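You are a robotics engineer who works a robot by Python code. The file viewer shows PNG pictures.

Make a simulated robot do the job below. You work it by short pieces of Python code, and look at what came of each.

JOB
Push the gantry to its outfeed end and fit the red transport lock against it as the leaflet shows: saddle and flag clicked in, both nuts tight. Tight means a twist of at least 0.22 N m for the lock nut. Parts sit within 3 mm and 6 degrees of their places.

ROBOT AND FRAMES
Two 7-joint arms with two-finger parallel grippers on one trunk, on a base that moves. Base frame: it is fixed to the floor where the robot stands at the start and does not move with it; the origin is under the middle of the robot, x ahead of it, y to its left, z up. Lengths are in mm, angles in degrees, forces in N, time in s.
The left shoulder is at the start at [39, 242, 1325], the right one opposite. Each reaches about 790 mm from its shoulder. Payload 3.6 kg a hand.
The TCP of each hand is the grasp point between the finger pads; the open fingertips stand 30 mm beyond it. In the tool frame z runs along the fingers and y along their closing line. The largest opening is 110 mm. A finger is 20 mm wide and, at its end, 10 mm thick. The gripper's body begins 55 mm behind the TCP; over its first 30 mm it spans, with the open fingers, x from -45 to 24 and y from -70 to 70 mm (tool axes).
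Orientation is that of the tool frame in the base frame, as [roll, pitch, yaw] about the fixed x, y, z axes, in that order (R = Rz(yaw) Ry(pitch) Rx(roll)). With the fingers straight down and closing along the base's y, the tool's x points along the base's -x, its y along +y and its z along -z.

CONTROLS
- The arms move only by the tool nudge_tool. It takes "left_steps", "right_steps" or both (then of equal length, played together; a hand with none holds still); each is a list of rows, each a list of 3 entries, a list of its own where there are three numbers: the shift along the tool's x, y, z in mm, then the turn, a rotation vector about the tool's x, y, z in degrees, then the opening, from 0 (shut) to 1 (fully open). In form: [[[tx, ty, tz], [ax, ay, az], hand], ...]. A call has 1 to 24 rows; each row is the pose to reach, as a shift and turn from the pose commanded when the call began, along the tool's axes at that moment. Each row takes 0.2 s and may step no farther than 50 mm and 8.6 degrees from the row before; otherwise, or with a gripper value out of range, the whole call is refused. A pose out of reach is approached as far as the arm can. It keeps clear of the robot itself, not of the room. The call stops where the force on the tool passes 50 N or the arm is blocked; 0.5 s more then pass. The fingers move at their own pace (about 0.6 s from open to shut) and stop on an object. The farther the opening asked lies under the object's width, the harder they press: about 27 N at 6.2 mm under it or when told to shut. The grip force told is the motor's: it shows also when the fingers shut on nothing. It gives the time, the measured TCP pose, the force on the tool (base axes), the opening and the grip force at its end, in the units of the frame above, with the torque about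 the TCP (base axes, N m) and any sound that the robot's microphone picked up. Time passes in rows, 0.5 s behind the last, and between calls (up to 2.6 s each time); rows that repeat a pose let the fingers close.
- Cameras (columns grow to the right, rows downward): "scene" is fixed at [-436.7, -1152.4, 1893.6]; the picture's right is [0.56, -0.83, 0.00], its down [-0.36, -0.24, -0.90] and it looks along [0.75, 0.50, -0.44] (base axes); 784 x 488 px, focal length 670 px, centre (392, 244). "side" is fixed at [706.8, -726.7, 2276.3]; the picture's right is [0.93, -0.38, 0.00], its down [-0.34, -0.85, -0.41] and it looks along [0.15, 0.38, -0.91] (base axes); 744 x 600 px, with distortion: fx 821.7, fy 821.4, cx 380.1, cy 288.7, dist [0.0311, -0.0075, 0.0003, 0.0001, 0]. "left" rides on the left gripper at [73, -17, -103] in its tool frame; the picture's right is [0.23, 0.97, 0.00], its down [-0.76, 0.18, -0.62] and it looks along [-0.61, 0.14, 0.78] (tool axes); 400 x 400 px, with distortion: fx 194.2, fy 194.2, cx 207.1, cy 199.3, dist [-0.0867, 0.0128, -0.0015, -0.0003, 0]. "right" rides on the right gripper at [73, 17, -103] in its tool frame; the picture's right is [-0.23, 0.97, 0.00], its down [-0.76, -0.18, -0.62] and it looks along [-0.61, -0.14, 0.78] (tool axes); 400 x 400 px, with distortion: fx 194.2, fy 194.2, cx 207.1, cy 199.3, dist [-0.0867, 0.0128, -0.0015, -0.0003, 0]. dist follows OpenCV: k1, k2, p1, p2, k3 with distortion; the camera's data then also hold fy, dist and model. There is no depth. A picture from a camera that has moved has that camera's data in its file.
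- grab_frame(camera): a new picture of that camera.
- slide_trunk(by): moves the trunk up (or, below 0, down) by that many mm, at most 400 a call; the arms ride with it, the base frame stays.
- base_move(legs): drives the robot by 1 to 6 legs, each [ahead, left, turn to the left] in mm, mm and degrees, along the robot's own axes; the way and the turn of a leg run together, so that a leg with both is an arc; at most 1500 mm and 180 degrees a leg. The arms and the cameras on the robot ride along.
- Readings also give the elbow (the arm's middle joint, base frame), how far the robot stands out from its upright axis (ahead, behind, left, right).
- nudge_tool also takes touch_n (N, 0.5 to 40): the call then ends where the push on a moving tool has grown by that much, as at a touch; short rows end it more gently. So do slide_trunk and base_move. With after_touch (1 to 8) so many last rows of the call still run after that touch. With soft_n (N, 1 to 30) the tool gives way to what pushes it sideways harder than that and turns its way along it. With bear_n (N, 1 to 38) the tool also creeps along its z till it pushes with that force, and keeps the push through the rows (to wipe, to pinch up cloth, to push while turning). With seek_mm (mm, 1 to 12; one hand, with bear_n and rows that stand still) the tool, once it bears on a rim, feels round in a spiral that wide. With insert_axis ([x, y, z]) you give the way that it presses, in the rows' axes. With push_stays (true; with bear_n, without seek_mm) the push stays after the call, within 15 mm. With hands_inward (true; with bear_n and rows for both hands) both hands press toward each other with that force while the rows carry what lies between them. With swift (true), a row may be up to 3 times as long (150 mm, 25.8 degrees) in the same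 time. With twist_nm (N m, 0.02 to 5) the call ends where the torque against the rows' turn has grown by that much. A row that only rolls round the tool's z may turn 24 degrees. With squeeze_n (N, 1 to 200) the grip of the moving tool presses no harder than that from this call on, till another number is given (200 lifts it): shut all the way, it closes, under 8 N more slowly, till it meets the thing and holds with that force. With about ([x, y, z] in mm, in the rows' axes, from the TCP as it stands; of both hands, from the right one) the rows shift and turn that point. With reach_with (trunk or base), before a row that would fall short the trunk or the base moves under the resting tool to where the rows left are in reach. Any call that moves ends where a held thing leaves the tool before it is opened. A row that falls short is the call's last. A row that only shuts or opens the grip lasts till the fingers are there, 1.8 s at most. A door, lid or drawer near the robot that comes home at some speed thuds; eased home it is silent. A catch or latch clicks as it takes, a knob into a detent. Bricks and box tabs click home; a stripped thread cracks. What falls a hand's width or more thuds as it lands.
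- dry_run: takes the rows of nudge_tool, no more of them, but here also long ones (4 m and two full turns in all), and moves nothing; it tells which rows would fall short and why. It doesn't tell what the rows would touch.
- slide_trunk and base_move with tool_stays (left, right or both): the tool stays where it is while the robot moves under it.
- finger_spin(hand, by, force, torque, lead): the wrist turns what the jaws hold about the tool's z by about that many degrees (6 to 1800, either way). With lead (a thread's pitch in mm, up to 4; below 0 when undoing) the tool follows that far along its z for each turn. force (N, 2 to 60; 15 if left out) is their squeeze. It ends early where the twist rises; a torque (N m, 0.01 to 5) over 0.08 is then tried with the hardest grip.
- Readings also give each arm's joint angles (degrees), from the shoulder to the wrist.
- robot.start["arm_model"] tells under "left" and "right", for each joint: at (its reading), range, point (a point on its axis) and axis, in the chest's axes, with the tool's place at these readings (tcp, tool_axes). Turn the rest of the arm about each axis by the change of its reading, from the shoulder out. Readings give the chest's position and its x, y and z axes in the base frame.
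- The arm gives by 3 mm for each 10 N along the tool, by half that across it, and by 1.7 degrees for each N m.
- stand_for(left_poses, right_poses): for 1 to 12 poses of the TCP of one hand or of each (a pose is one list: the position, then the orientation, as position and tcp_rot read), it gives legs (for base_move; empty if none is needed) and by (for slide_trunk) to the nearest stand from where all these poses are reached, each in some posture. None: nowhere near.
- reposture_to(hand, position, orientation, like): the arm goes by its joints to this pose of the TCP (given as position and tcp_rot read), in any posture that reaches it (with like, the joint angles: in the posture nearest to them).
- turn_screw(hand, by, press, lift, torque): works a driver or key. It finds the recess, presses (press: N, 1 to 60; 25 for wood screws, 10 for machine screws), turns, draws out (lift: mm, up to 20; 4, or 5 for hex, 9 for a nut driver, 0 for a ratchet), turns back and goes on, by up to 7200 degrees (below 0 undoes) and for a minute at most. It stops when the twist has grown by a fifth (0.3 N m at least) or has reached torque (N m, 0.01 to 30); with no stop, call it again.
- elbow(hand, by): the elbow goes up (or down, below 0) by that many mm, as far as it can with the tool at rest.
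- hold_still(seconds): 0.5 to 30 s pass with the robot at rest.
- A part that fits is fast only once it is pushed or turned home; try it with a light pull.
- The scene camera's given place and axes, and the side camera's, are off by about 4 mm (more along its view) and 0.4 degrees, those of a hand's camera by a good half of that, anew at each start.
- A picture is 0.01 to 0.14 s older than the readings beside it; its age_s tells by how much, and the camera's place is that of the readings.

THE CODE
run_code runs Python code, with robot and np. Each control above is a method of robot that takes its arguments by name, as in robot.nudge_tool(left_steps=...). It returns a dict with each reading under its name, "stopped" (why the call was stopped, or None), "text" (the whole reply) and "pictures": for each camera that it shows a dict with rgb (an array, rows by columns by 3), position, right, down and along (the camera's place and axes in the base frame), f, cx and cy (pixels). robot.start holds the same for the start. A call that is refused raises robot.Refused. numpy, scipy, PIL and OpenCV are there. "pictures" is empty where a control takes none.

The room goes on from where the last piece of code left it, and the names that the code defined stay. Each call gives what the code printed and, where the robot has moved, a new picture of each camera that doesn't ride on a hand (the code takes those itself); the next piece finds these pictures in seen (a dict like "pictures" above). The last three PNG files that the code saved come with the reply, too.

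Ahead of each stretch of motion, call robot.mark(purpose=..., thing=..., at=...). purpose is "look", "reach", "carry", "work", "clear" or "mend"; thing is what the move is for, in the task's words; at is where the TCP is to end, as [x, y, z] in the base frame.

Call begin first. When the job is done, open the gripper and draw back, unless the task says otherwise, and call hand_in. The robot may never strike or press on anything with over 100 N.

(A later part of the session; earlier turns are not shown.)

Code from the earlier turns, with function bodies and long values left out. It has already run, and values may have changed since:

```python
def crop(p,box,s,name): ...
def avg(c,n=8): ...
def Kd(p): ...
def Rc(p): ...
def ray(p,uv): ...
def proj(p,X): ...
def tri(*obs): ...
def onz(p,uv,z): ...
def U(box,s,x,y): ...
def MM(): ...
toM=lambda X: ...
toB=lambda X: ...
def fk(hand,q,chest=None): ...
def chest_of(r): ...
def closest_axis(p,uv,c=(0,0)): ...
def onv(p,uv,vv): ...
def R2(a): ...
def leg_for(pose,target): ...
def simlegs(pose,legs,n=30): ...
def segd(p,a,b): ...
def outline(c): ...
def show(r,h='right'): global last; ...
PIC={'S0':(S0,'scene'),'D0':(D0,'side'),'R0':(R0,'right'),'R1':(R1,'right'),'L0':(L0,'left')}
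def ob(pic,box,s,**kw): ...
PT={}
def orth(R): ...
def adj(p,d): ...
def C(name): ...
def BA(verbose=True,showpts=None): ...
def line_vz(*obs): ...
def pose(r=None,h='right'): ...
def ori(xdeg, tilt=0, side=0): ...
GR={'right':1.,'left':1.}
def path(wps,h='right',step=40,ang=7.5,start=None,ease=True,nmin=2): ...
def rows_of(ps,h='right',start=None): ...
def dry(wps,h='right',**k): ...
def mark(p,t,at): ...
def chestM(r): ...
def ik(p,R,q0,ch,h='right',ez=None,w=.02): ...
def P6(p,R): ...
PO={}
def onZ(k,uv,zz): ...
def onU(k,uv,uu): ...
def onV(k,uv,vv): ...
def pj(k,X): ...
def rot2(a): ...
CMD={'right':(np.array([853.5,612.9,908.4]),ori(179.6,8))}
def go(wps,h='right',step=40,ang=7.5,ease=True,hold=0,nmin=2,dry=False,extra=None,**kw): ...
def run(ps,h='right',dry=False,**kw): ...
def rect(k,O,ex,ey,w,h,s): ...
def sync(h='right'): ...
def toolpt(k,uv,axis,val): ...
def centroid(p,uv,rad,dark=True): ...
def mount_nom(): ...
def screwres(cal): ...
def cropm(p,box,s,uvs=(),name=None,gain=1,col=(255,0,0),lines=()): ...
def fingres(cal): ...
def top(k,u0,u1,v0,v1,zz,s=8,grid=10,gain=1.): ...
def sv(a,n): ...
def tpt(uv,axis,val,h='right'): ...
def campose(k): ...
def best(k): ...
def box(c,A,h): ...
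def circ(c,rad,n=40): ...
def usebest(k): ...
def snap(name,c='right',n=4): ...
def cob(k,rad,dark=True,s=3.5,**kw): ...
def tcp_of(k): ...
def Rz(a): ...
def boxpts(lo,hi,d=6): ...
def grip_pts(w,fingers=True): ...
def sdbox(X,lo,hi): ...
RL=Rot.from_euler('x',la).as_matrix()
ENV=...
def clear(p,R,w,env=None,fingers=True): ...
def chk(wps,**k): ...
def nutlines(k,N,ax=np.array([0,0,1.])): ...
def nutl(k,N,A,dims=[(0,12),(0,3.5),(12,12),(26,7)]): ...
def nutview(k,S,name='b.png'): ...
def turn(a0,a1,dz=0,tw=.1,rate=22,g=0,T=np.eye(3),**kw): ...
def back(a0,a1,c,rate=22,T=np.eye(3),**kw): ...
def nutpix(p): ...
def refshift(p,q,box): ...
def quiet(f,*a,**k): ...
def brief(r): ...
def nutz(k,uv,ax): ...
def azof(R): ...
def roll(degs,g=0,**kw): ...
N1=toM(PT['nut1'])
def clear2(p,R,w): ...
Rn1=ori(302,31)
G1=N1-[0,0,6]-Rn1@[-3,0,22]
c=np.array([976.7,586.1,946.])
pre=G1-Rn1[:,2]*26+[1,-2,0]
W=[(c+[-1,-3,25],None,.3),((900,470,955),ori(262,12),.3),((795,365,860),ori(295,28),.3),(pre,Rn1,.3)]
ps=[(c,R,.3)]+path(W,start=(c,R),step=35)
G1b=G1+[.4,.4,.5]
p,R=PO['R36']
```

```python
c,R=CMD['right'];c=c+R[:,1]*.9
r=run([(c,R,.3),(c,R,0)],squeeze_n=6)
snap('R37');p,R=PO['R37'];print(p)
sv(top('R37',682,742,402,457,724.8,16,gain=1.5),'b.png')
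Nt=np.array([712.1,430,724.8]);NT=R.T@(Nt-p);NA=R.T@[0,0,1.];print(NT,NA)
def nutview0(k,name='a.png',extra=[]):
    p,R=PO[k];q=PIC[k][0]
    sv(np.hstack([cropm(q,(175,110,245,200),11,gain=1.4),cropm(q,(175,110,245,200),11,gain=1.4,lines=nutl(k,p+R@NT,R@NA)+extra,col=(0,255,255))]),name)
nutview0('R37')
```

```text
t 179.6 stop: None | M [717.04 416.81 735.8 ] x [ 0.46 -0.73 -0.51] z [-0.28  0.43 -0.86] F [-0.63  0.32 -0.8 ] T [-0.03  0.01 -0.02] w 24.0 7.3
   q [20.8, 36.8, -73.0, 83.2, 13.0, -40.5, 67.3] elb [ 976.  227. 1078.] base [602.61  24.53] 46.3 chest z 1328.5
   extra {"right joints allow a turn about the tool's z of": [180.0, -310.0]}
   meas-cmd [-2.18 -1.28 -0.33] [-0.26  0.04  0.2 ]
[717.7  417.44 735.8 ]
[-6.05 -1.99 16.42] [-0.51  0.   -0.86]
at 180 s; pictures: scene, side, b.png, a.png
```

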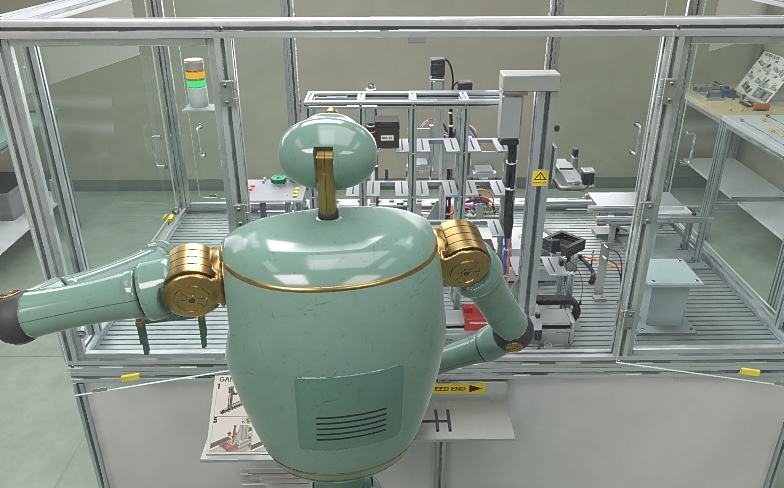

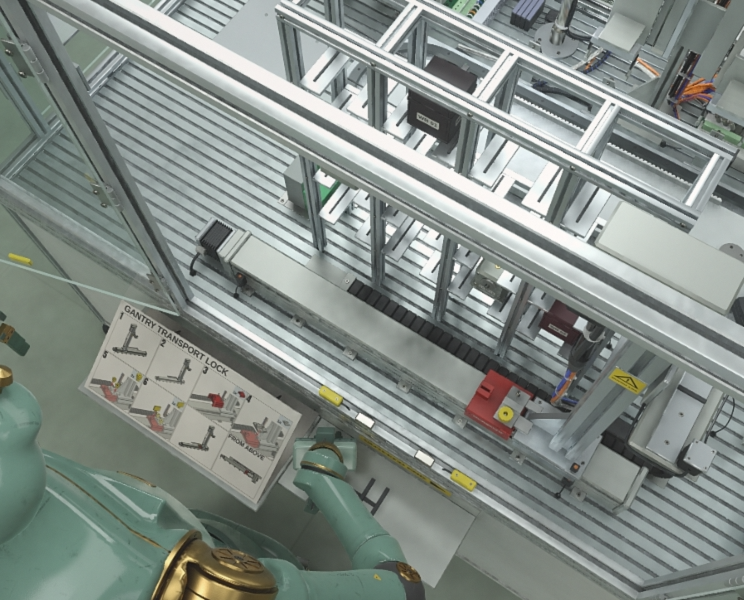

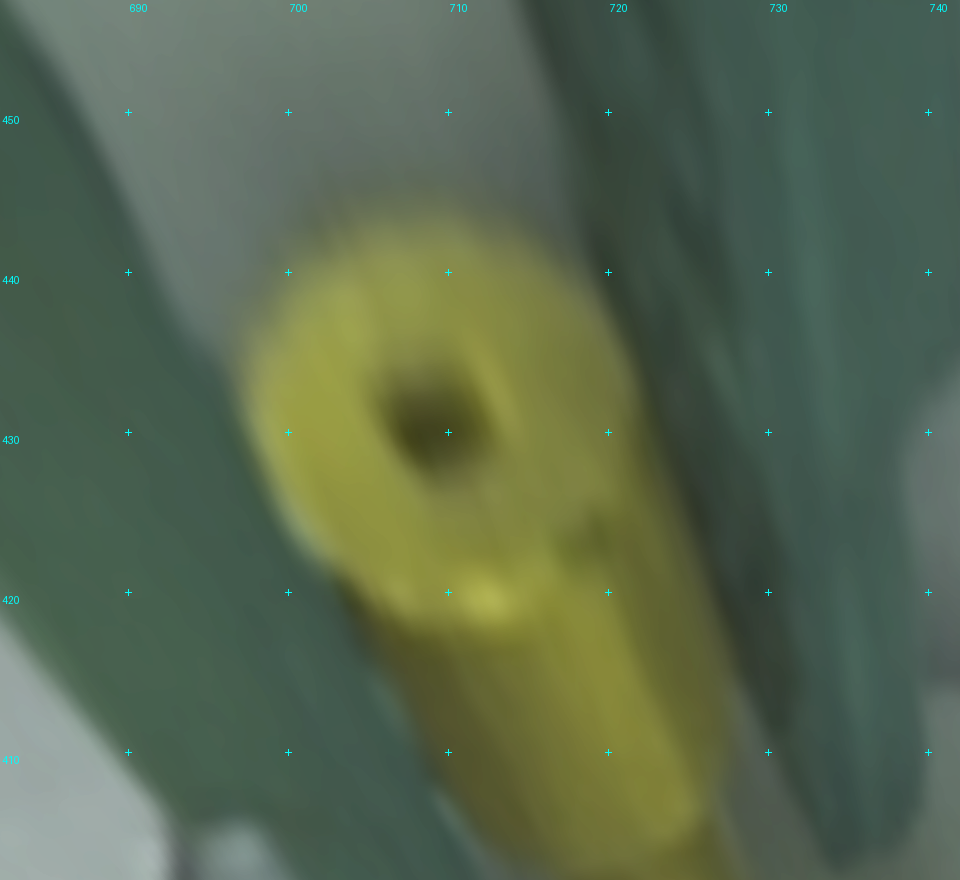

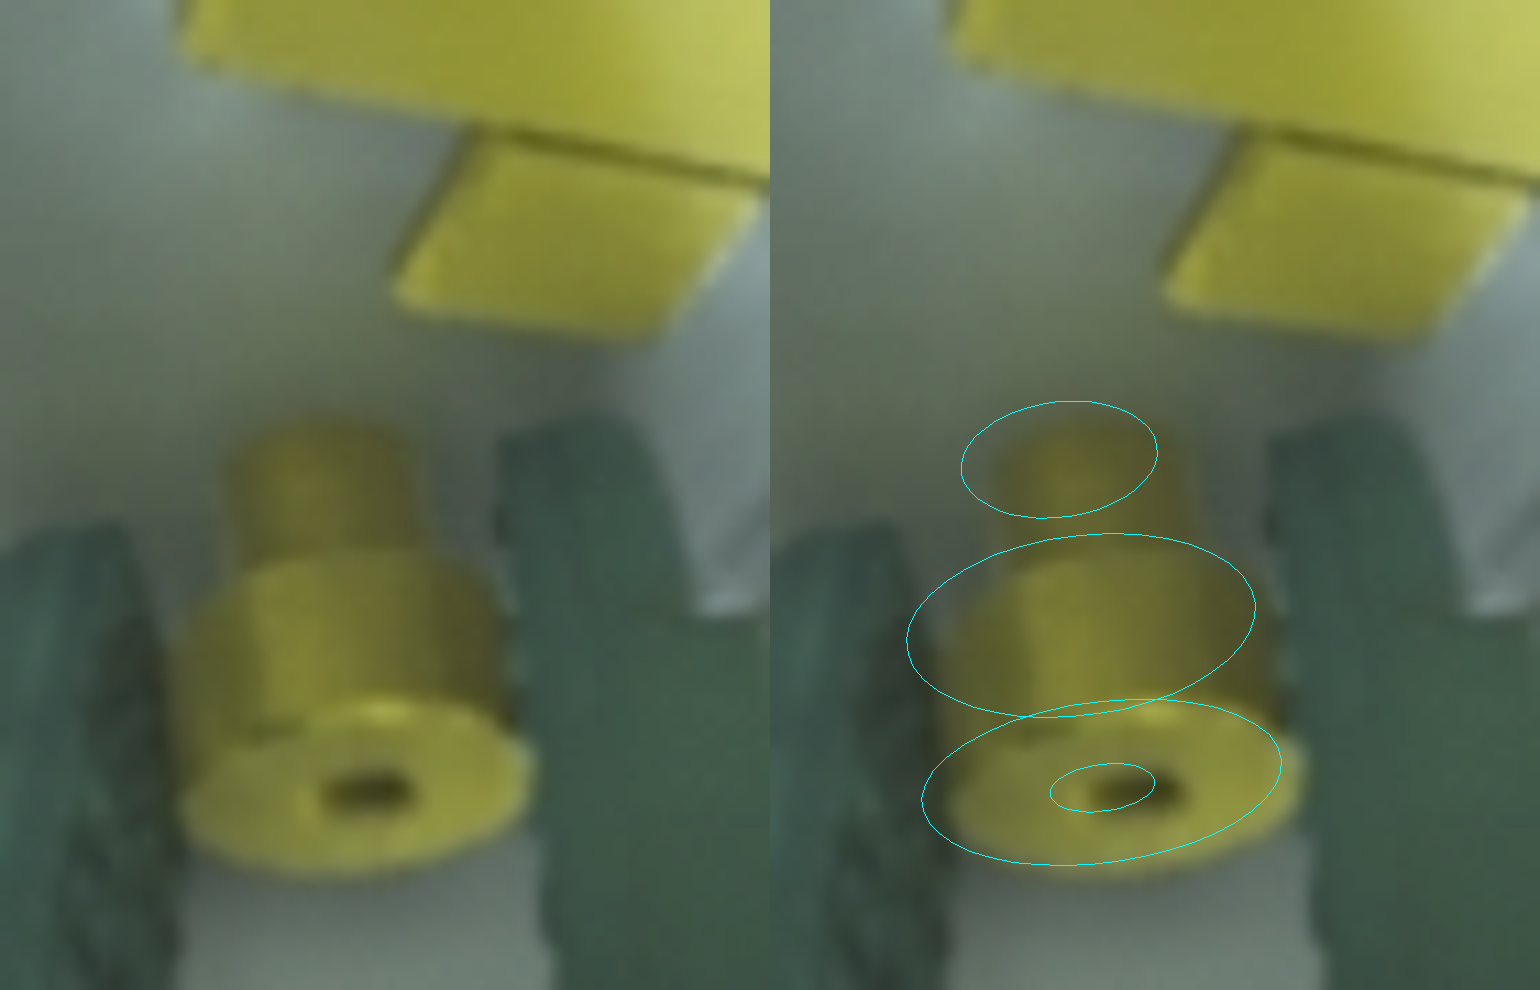

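```python
NT=np.array([-6.5,-.1,16.1]);SF=toM(PT['stF']);print(SF)
CMD['right']=(PO['R37'][0]+[.7,.4,0],CMD['right'][1]);c=CMD['right'][0]
Rp=ori(255,31);Pp=SF+[0,0,26+9]-Rp@NT
W=[(c+[4,-5,14],None,0),(c+[35,-25,80],ori(296,31),0),((830,420,930),ori(278,31),0),(Pp+[-40,-70,25],ori(260,31),0),(Pp+[-3,-6,10],Rp,0),(Pp,Rp,0)]
GR['right']=0;chk([(a,b,.22) for a,b,_ in W]);go(W,dry=True,step=35)
mark('carry','lock nut',Pp-[0,0,20])
r=go(W,step=35,squeeze_n=15)
snap('R38');print(PO['R38'][0],Pp);crop(R38,(0,0,400,260),3.5,'a.png')
nutview('R38',SF)
```

```text
[976.94 634.83 914.38]
min clearance (np.float64(7.0), 'leaf') [719.35 416.51 739.43]
16 rows: every row is in reach
t 183.3 stop: None | M [973.02 622.43 962.8 ] x [-0.22 -0.83 -0.51] z [ 0.13  0.5  -0.86] F [ 0.2  -1.11 -0.6 ] T [0.03 0.02 0.  ] w 23.5 15.8
   q [36.2, 60.1, -47.2, 86.0, 59.6, -68.8, 72.7] elb [1064.  274. 1191.] base [602.61  24.53] 46.3 chest z 1328.2
   extra {"right joints allow a turn about the tool's z of": [260.0, -250.0]}
   meas-cmd [-0.24  0.97  2.97] [-0.1   0.03  0.2 ]
[973.3  623.37 962.88] [973.25 621.47 959.83]
at 183 s; pictures: scene, side, a.png, b.png
```

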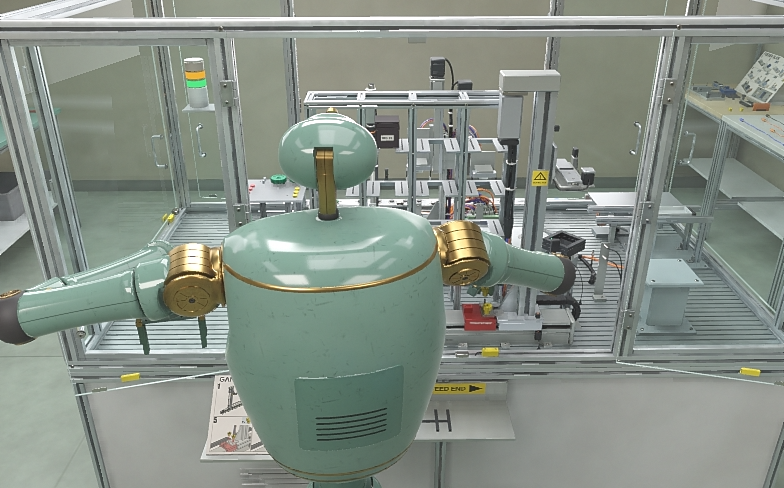

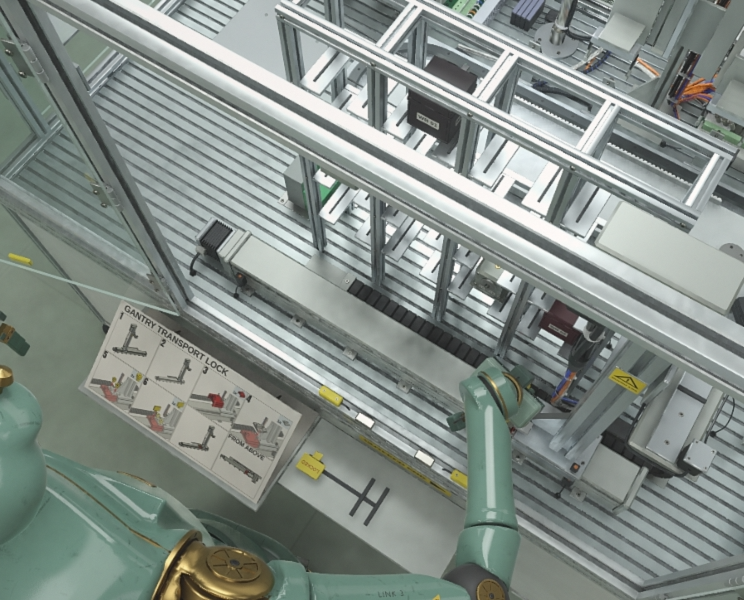

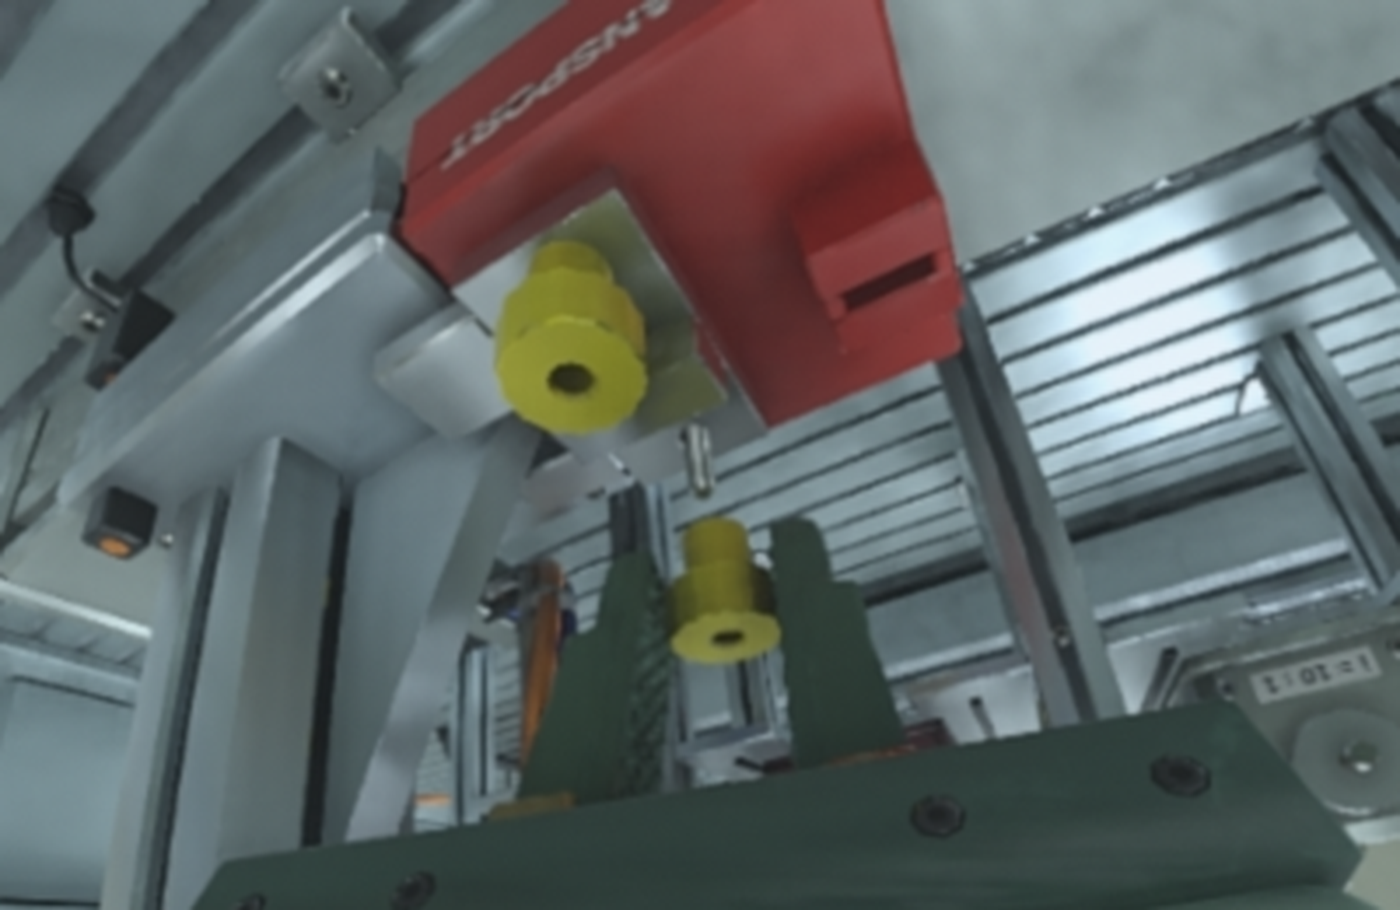

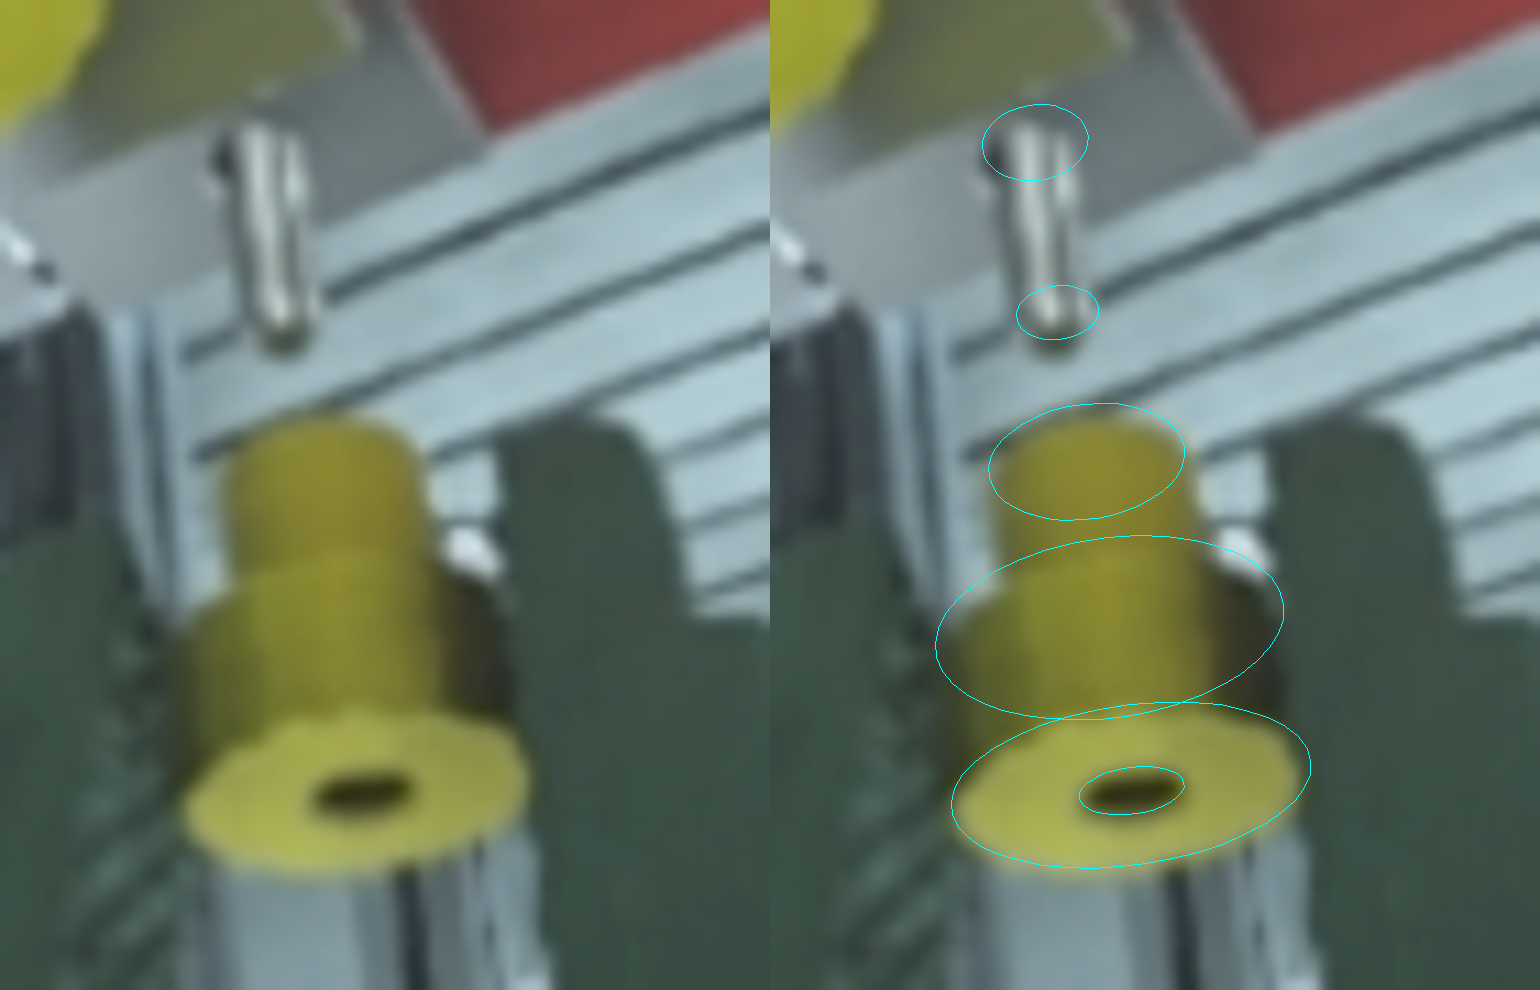

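```python
CMD['right']=(PO['R38'][0].copy(),CMD['right'][1])
p,R=CMD['right']
print(p+R@(NT-NA*26),SF)
tgt=p+np.array([0,-1.6,-9.0])
mark('carry','second nut onto the far stud',tgt+[0,0,-14])
r=run([(p+[0,-1.2,-4.5],R,0),(tgt,R,0)])
snap('R39');nutview('R39',SF)
p,R=PO['R39'];print(p,p+R@(NT-NA*26))
```

```text
[977.07 636.78 926.42] [976.94 634.83 914.38]
t 184.0 stop: None | M [973.01 619.27 951.8 ] x [-0.22 -0.83 -0.51] z [ 0.13  0.5  -0.86] F [-0.37 -0.35  0.2 ] T [-0.02  0.02  0.01] w 23.5 15.6
   q [35.1, 59.8, -47.4, 85.3, 58.3, -67.2, 72.7] elb [1062.  272. 1188.] base [602.61  24.53] 46.3 chest z 1328.2
   extra {"right joints allow a turn about the tool's z of": [260.0, -250.0]}
   meas-cmd [-0.3  -2.49 -2.08] [-0.1   0.03  0.2 ]
[973.1  619.67 951.69] [976.77 633.03 915.22]
at 184 s; pictures: scene, side, b.png
```

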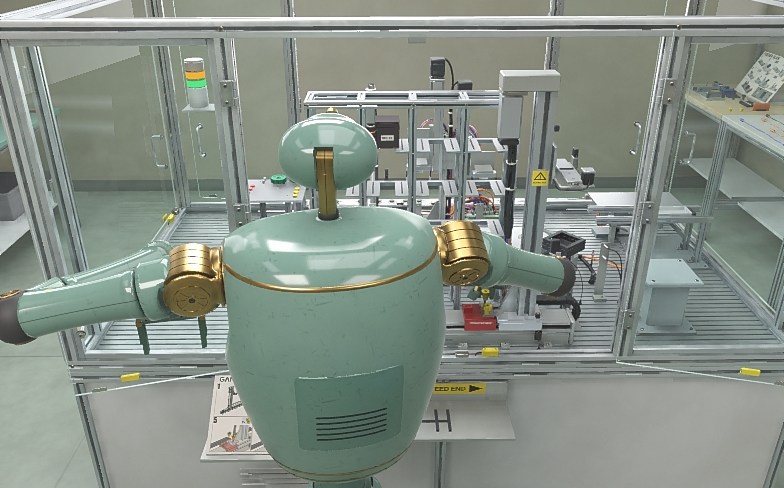

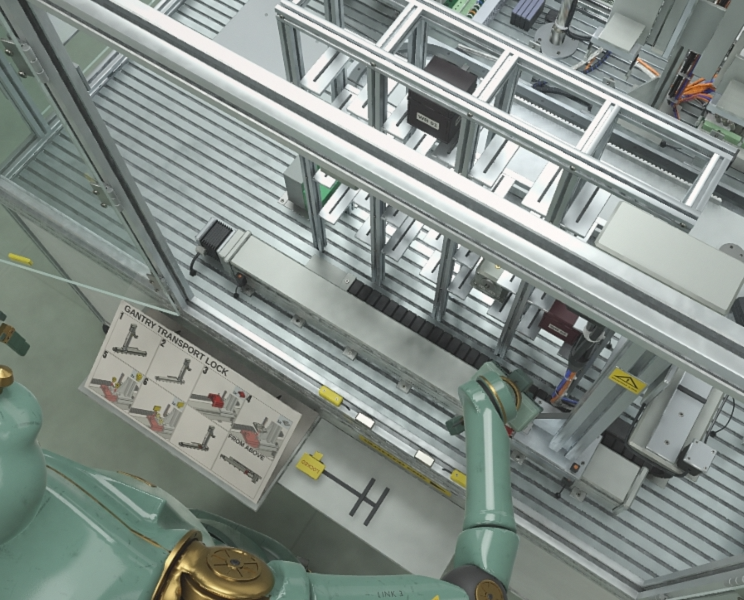

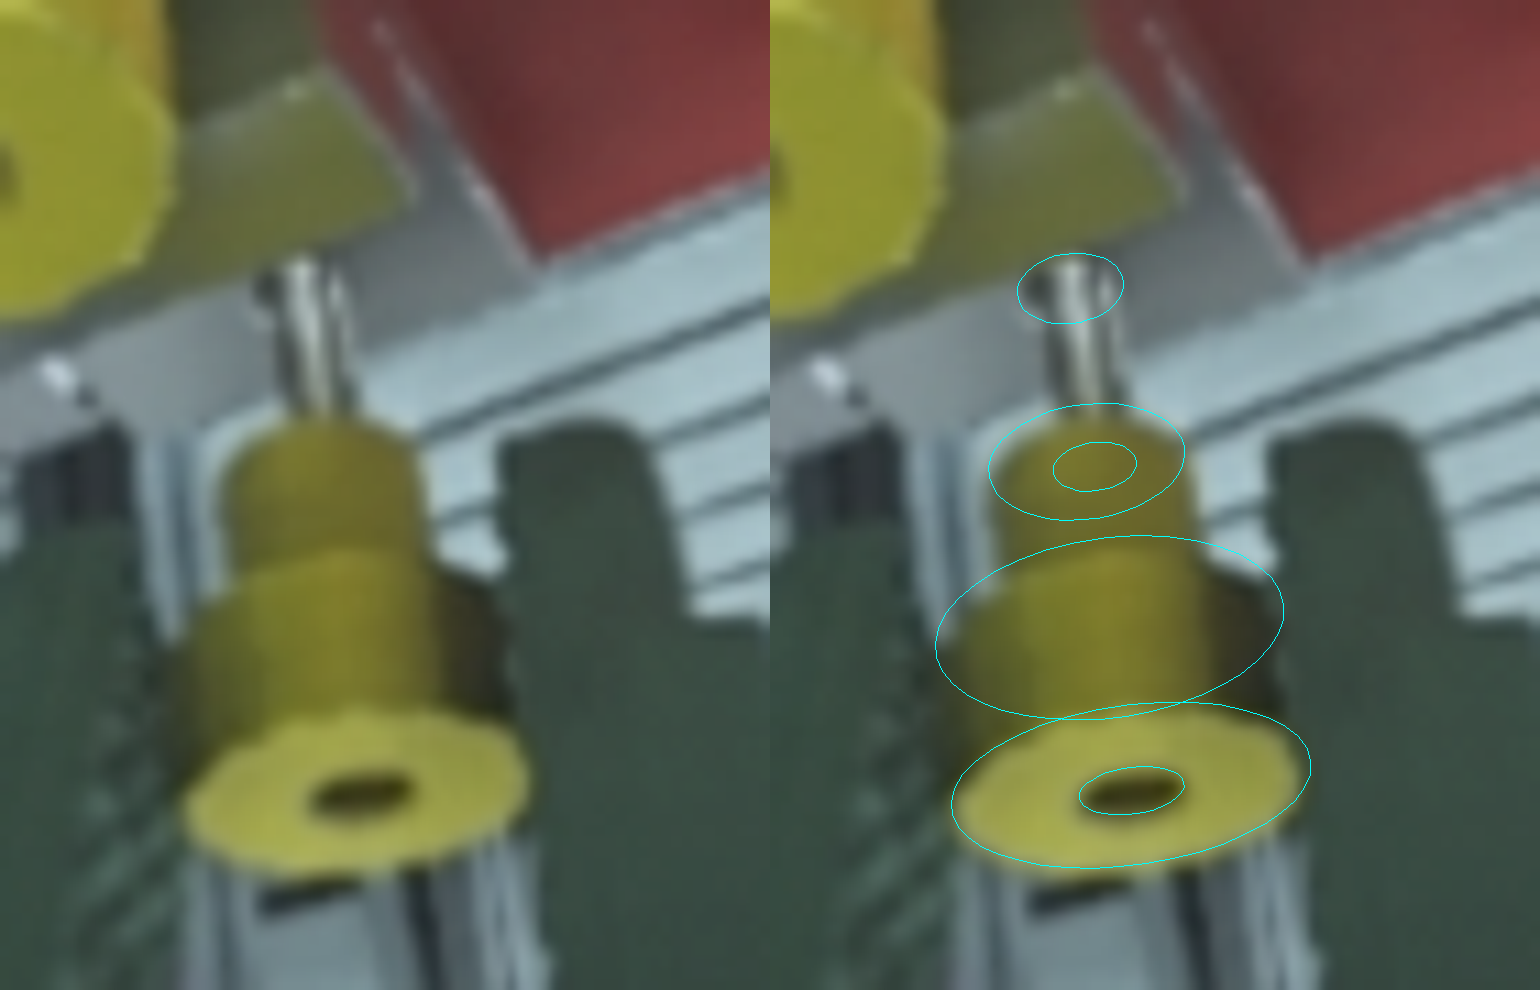

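```python
CMD['right']=(np.array([973.25,619.87,950.83]),CMD['right'][1])
p,R=CMD['right']
d=np.array([0.25,1.7,0])
r=run([(p+d,R,0)]+[(p+d+[0,0,-z],R,0) for z in (1,2,3.5,5,6.5,8)],touch_n=3.0)
snap('R40');nutview('R40',SF)
p,R=PO['R40'];print(p,p+R@(NT-NA*26))
```

```text
t 185.0 stop: stopped in row 2 (right hand): the force on the tool changed by as much as was asked; the commanded pose now lies on the row's line, as far along as the tool got | M [974.26 620.72 952.4 ] x [-0.22 -0.83 -0.51] z [ 0.13  0.49 -0.86] F [-0.39 -0.21  0.5 ] T [-0.02  0.03 -0.01] w 23.5 15.7
   q [35.3, 59.5, -47.4, 84.9, 58.4, -67.2, 72.3] elb [1062.  274. 1188.] base [602.61  24.53] 46.3 chest z 1328.2
   extra {"right joints allow a turn about the tool's z of": [260.0, -250.0], 'stopped in row 2 (right hand)': "the force on the tool changed by as much as was asked; the commanded pose now lies on the row's line, as far along as the tool got"}
   meas-cmd [ 0.87 -0.13  1.57] [-0.19  0.05  0.2 ]
[974.27 621.55 951.87] [977.97 634.83 915.37]
at 185 s; pictures: scene, side, b.png
```

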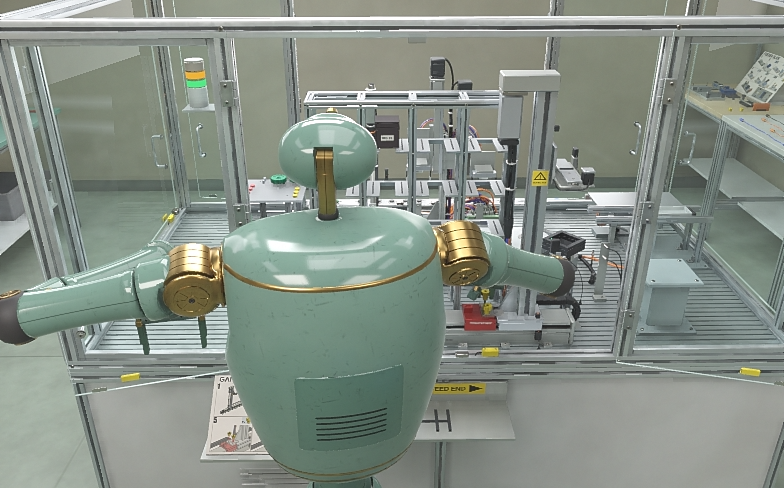

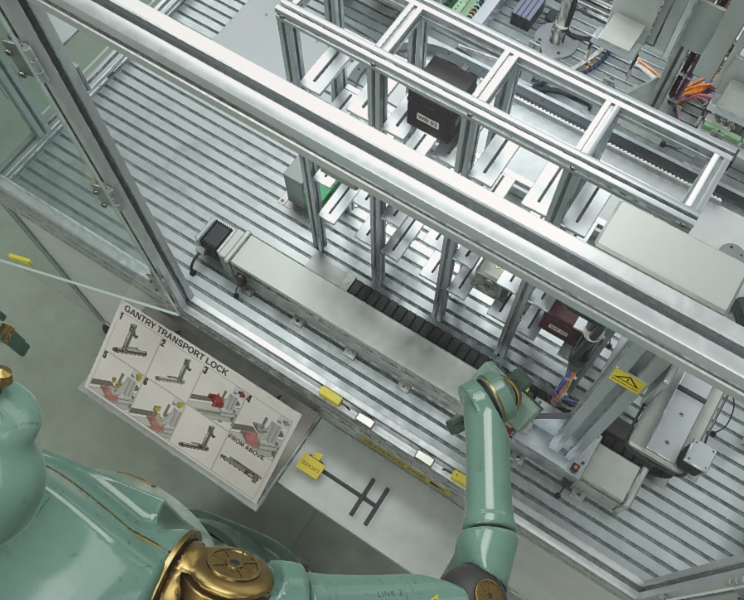

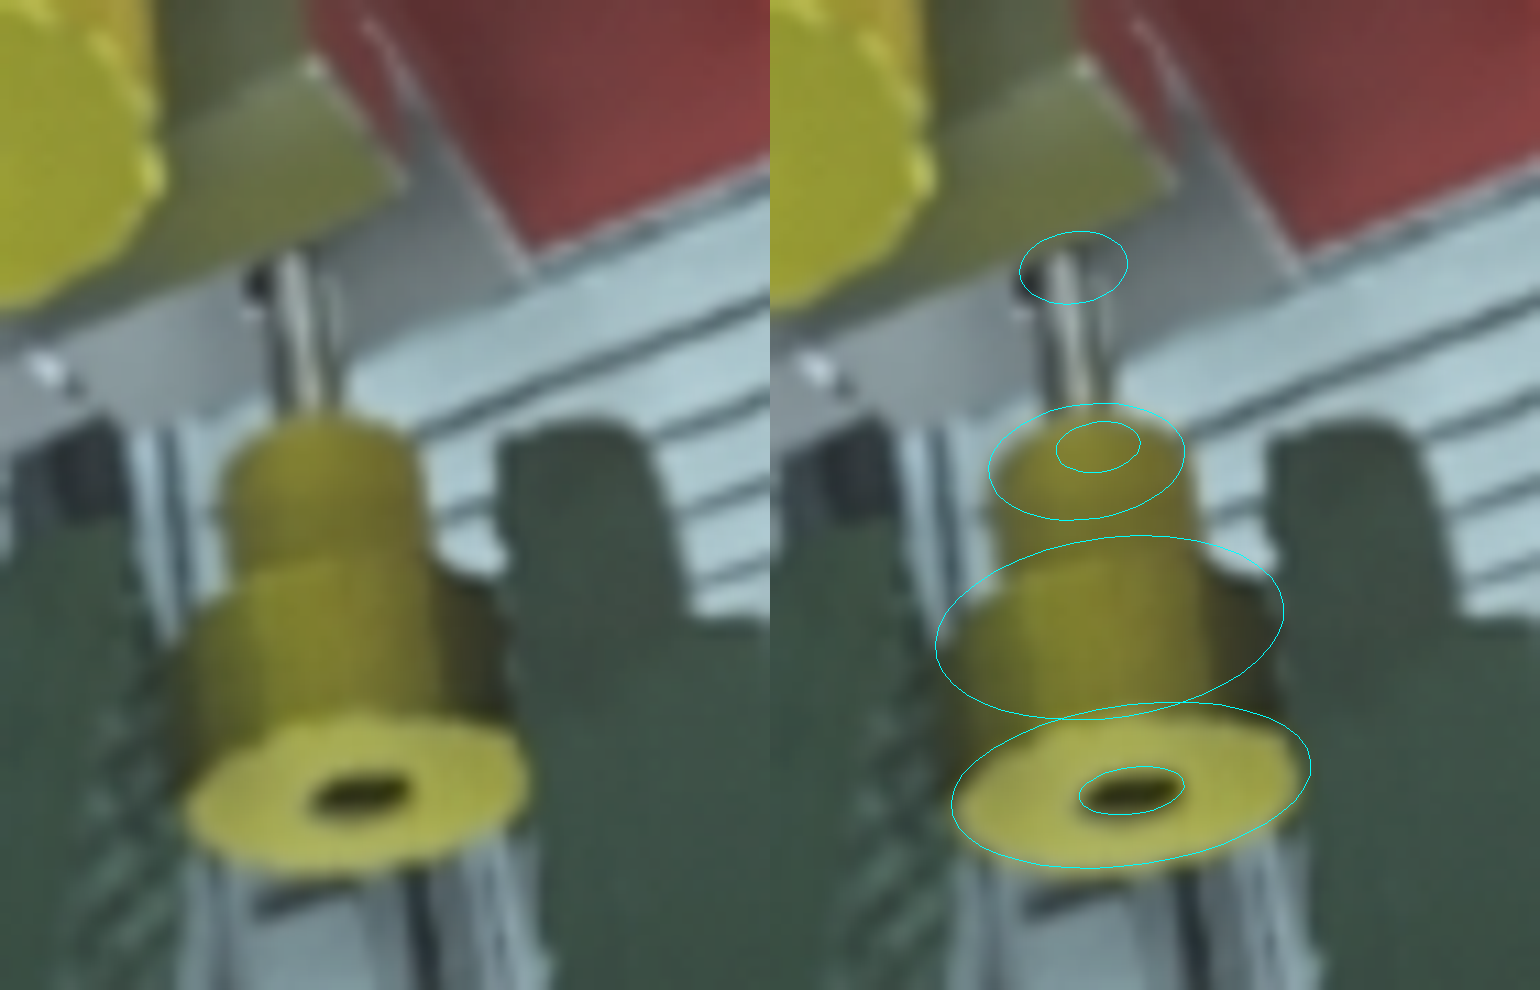

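```python
import cv2
def gray(k): return np.mean([np.asarray(q['rgb'],np.float32) for q in PIC[k]],axis=0).mean(2) if isinstance(PIC[k],list) else np.asarray(PIC[k][0]['rgb'],np.float32).mean(2)
def shift(a,b,box):
    x0,y0,x1,y1=box;A=np.asarray(PIC[a][0]['rgb'],np.float32).mean(2);B=np.asarray(PIC[b][0]['rgb'],np.float32).mean(2)
    W=np.eye(2,3,dtype=np.float32)
    cc,W=cv2.findTransformECC(A[y0:y1,x0:x1],B[y0:y1,x0:x1],W,cv2.MOTION_TRANSLATION,(3,200,1e-6),None,1)
    return cc,W[:,2]
print(shift('R39','R40',(160,90,245,146)))
print(shift('R39','R40',(190,125,215,146)))
B=SF-[0,0,16]
for e in np.eye(3): print(e,pj('R39',B-e)-pj('R39',B))
print(pj('R39',B),pj('R40',B))
try: print(tcp_of('R39'),tcp_of('R40'))
except Exception as e: print(e)
print(CMD['right'][0])
```

```text
(0.9616835475324375, array([-0.83, -0.49], dtype=float32))
(0.9237397357325456, array([-0.82, -0.38], dtype=float32))
[1. 0. 0.] [[ 1.08 -0.45]]
[0. 1. 0.] [[-0.56 -0.67]]
[0. 0. 1.] [[-0.13 -0.97]]
[[201.82 135.79]] [[202.12 133.91]]
(array([973.1 , 619.67, 951.69]), array([[-0.22, -0.97,  0.13],
       [-0.83,  0.26,  0.5 ],
       [-0.51,  0.  , -0.86]])) (array([974.27, 621.55, 951.87]), array([[-0.22, -0.97,  0.13],
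       [-0.83,  0.26,  0.49],
       [-0.51, -0.  , -0.86]]))
[973.39 620.85 950.83]
at 185 s; pictures: none, as the robot has not moved
```

```python
p,R=CMD['right']
c=p+R@(NT-NA*26)+np.array([0,-0.3,0])
rel=NT-NA*26
mark('work','second nut onto the far stud',p+[0,0,-12])
ps=[]
for az in (254,253,252,251,250.5,250.5):
    Q=ori(az,31);ps.append((c-Q@rel,Q,0))
r=run(ps,bear_n=4,insert_axis=(-NA/np.linalg.norm(NA)).tolist(),twist_nm=.12)
snap('R41');nutview('R41',SF)
p,R=PO['R41'];print(p,p+R@(NT-NA*26),p+R@NT)
```

```text
t 186.5 stop: None | M [973.22 622.9  949.7 ] x [-0.28 -0.81 -0.51] z [ 0.17  0.48 -0.86] F [-1.9  -0.63 -0.1 ] T [-0.05  0.06  0.01] w 23.5 15.4
   q [35.4, 57.9, -47.1, 84.4, 56.8, -70.5, 78.2] elb [1055.  274. 1181.] base [602.61  24.53] 46.4 chest z 1328.1
   extra {"right joints allow a turn about the tool's z of": [260.0, -260.0]}
   meas-cmd [ 0.76  2.06 -1.13] [-0.28  0.1   0.  ]
[972.82 622.35 949.12] [977.52 635.3  912.61] [977.43 635.37 938.61]
at 187 s; pictures: scene, side, b.png
```

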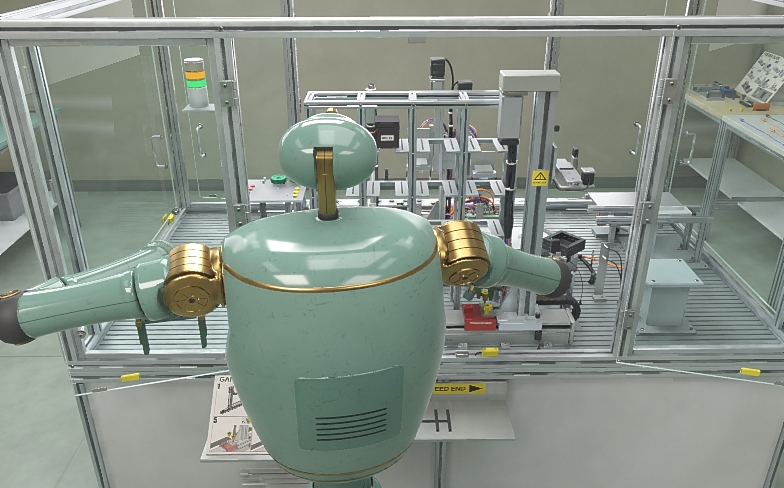

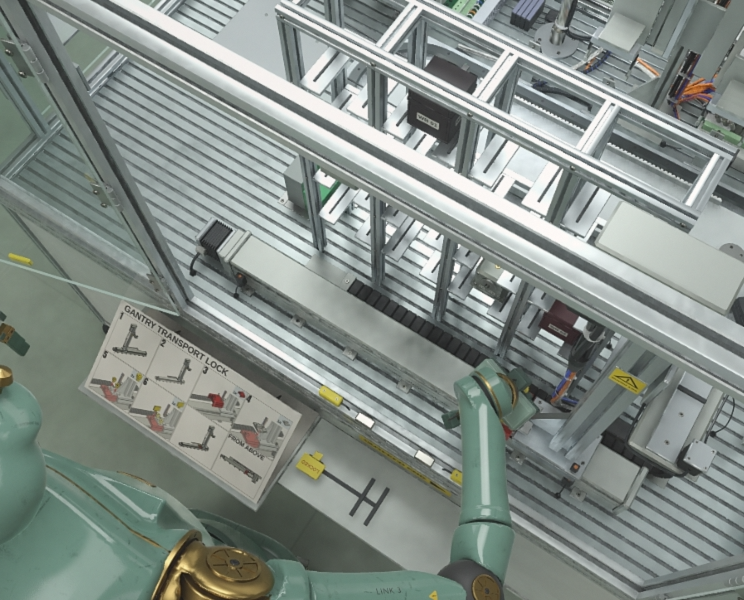

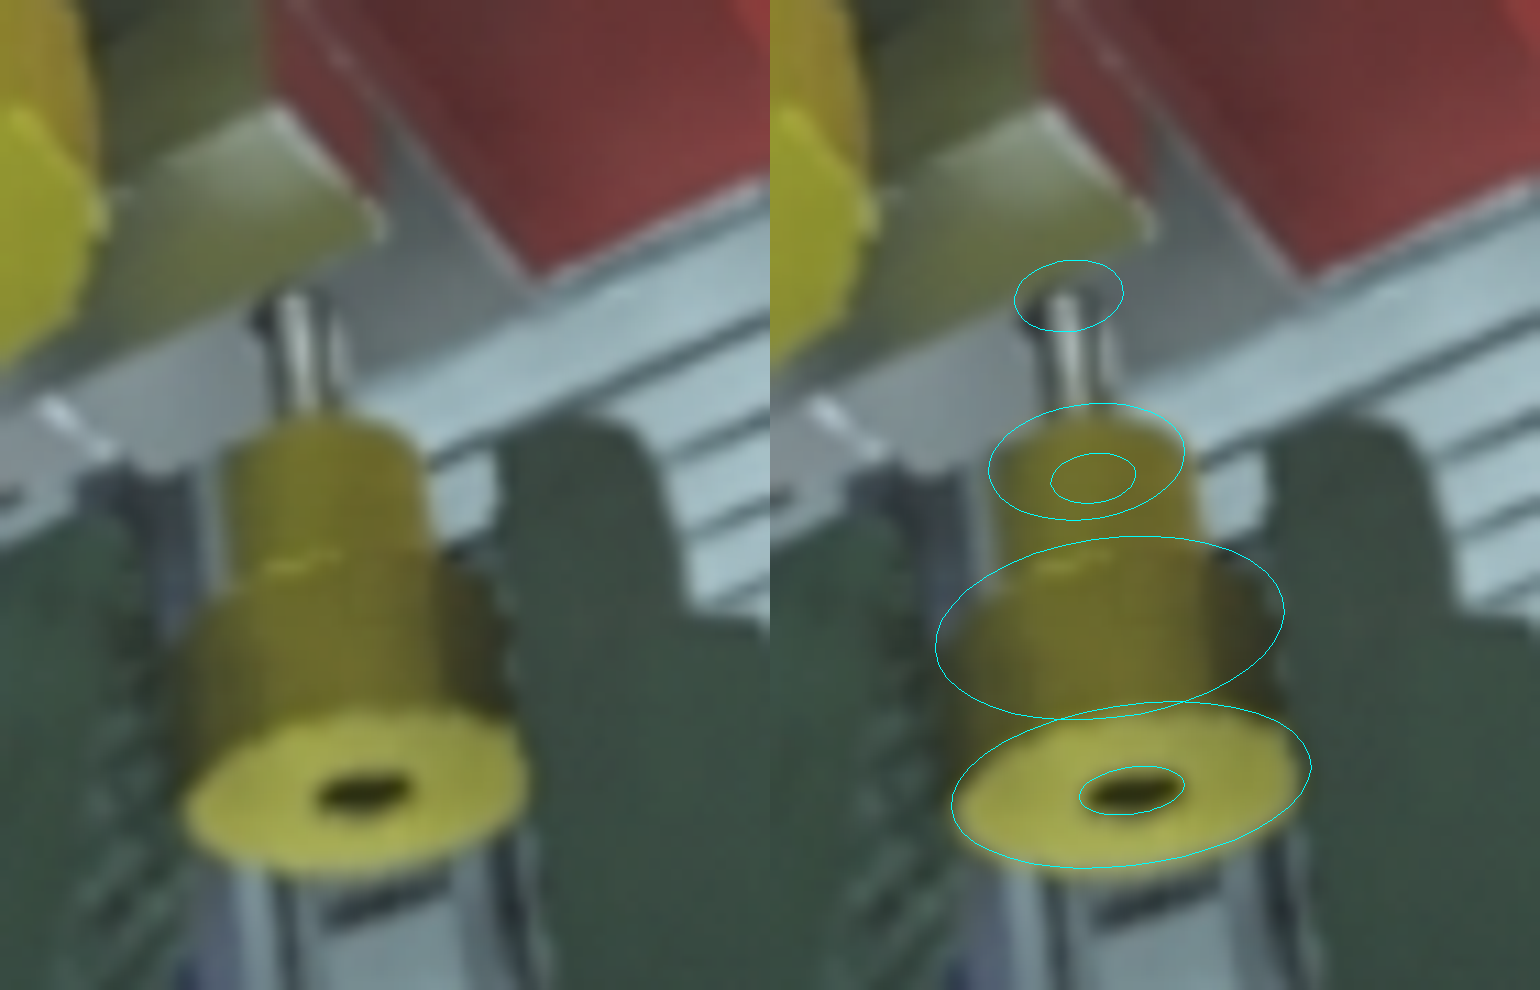

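```python
R=CMD['right'][1];R=ori(250.5,31)
CMD['right']=(np.array([972.6,621.3,948.5]),R)
p=CMD['right'][0]
d=np.array([-0.3,0,0])
r=run([(p+d+[0,0,-z],R,0) for z in (2,4.5,7,8.5,9.5,10.5,11.3,12)],touch_n=4.0)
snap('R42');nutview('R42',SF)
p,R=PO['R42'];print(p,p+R@(NT-NA*26),p+R@NT)
```

```text
t 188.3 stop: stopped in row 6 (right hand): the force on the tool changed by as much as was asked; the commanded pose now lies on the row's line, as far along as the tool got | M [971.77 620.99 940.3 ] x [-0.28 -0.81 -0.51] z [ 0.17  0.48 -0.86] F [-0.11 -1.38  0.3 ] T [-0.04 -0.01  0.04] w 23.4 15.8
   q [34.9, 57.1, -47.4, 83.2, 55.5, -69.3, 78.0] elb [1054.  275. 1176.] base [602.61  24.53] 46.3 chest z 1328.2
   extra {"right joints allow a turn about the tool's z of": [260.0, -260.0], 'stopped in row 6 (right hand)': "the force on the tool changed by as much as was asked; the commanded pose now lies on the row's line, as far along as the tool got"}
   meas-cmd [-0.53 -0.31  0.  ] [-0.18 -0.21  0.35]
[972.37 621.36 939.57] [977.25 634.33 903.09] [977.05 634.38 929.09]
at 188 s; pictures: scene, side, b.png
```

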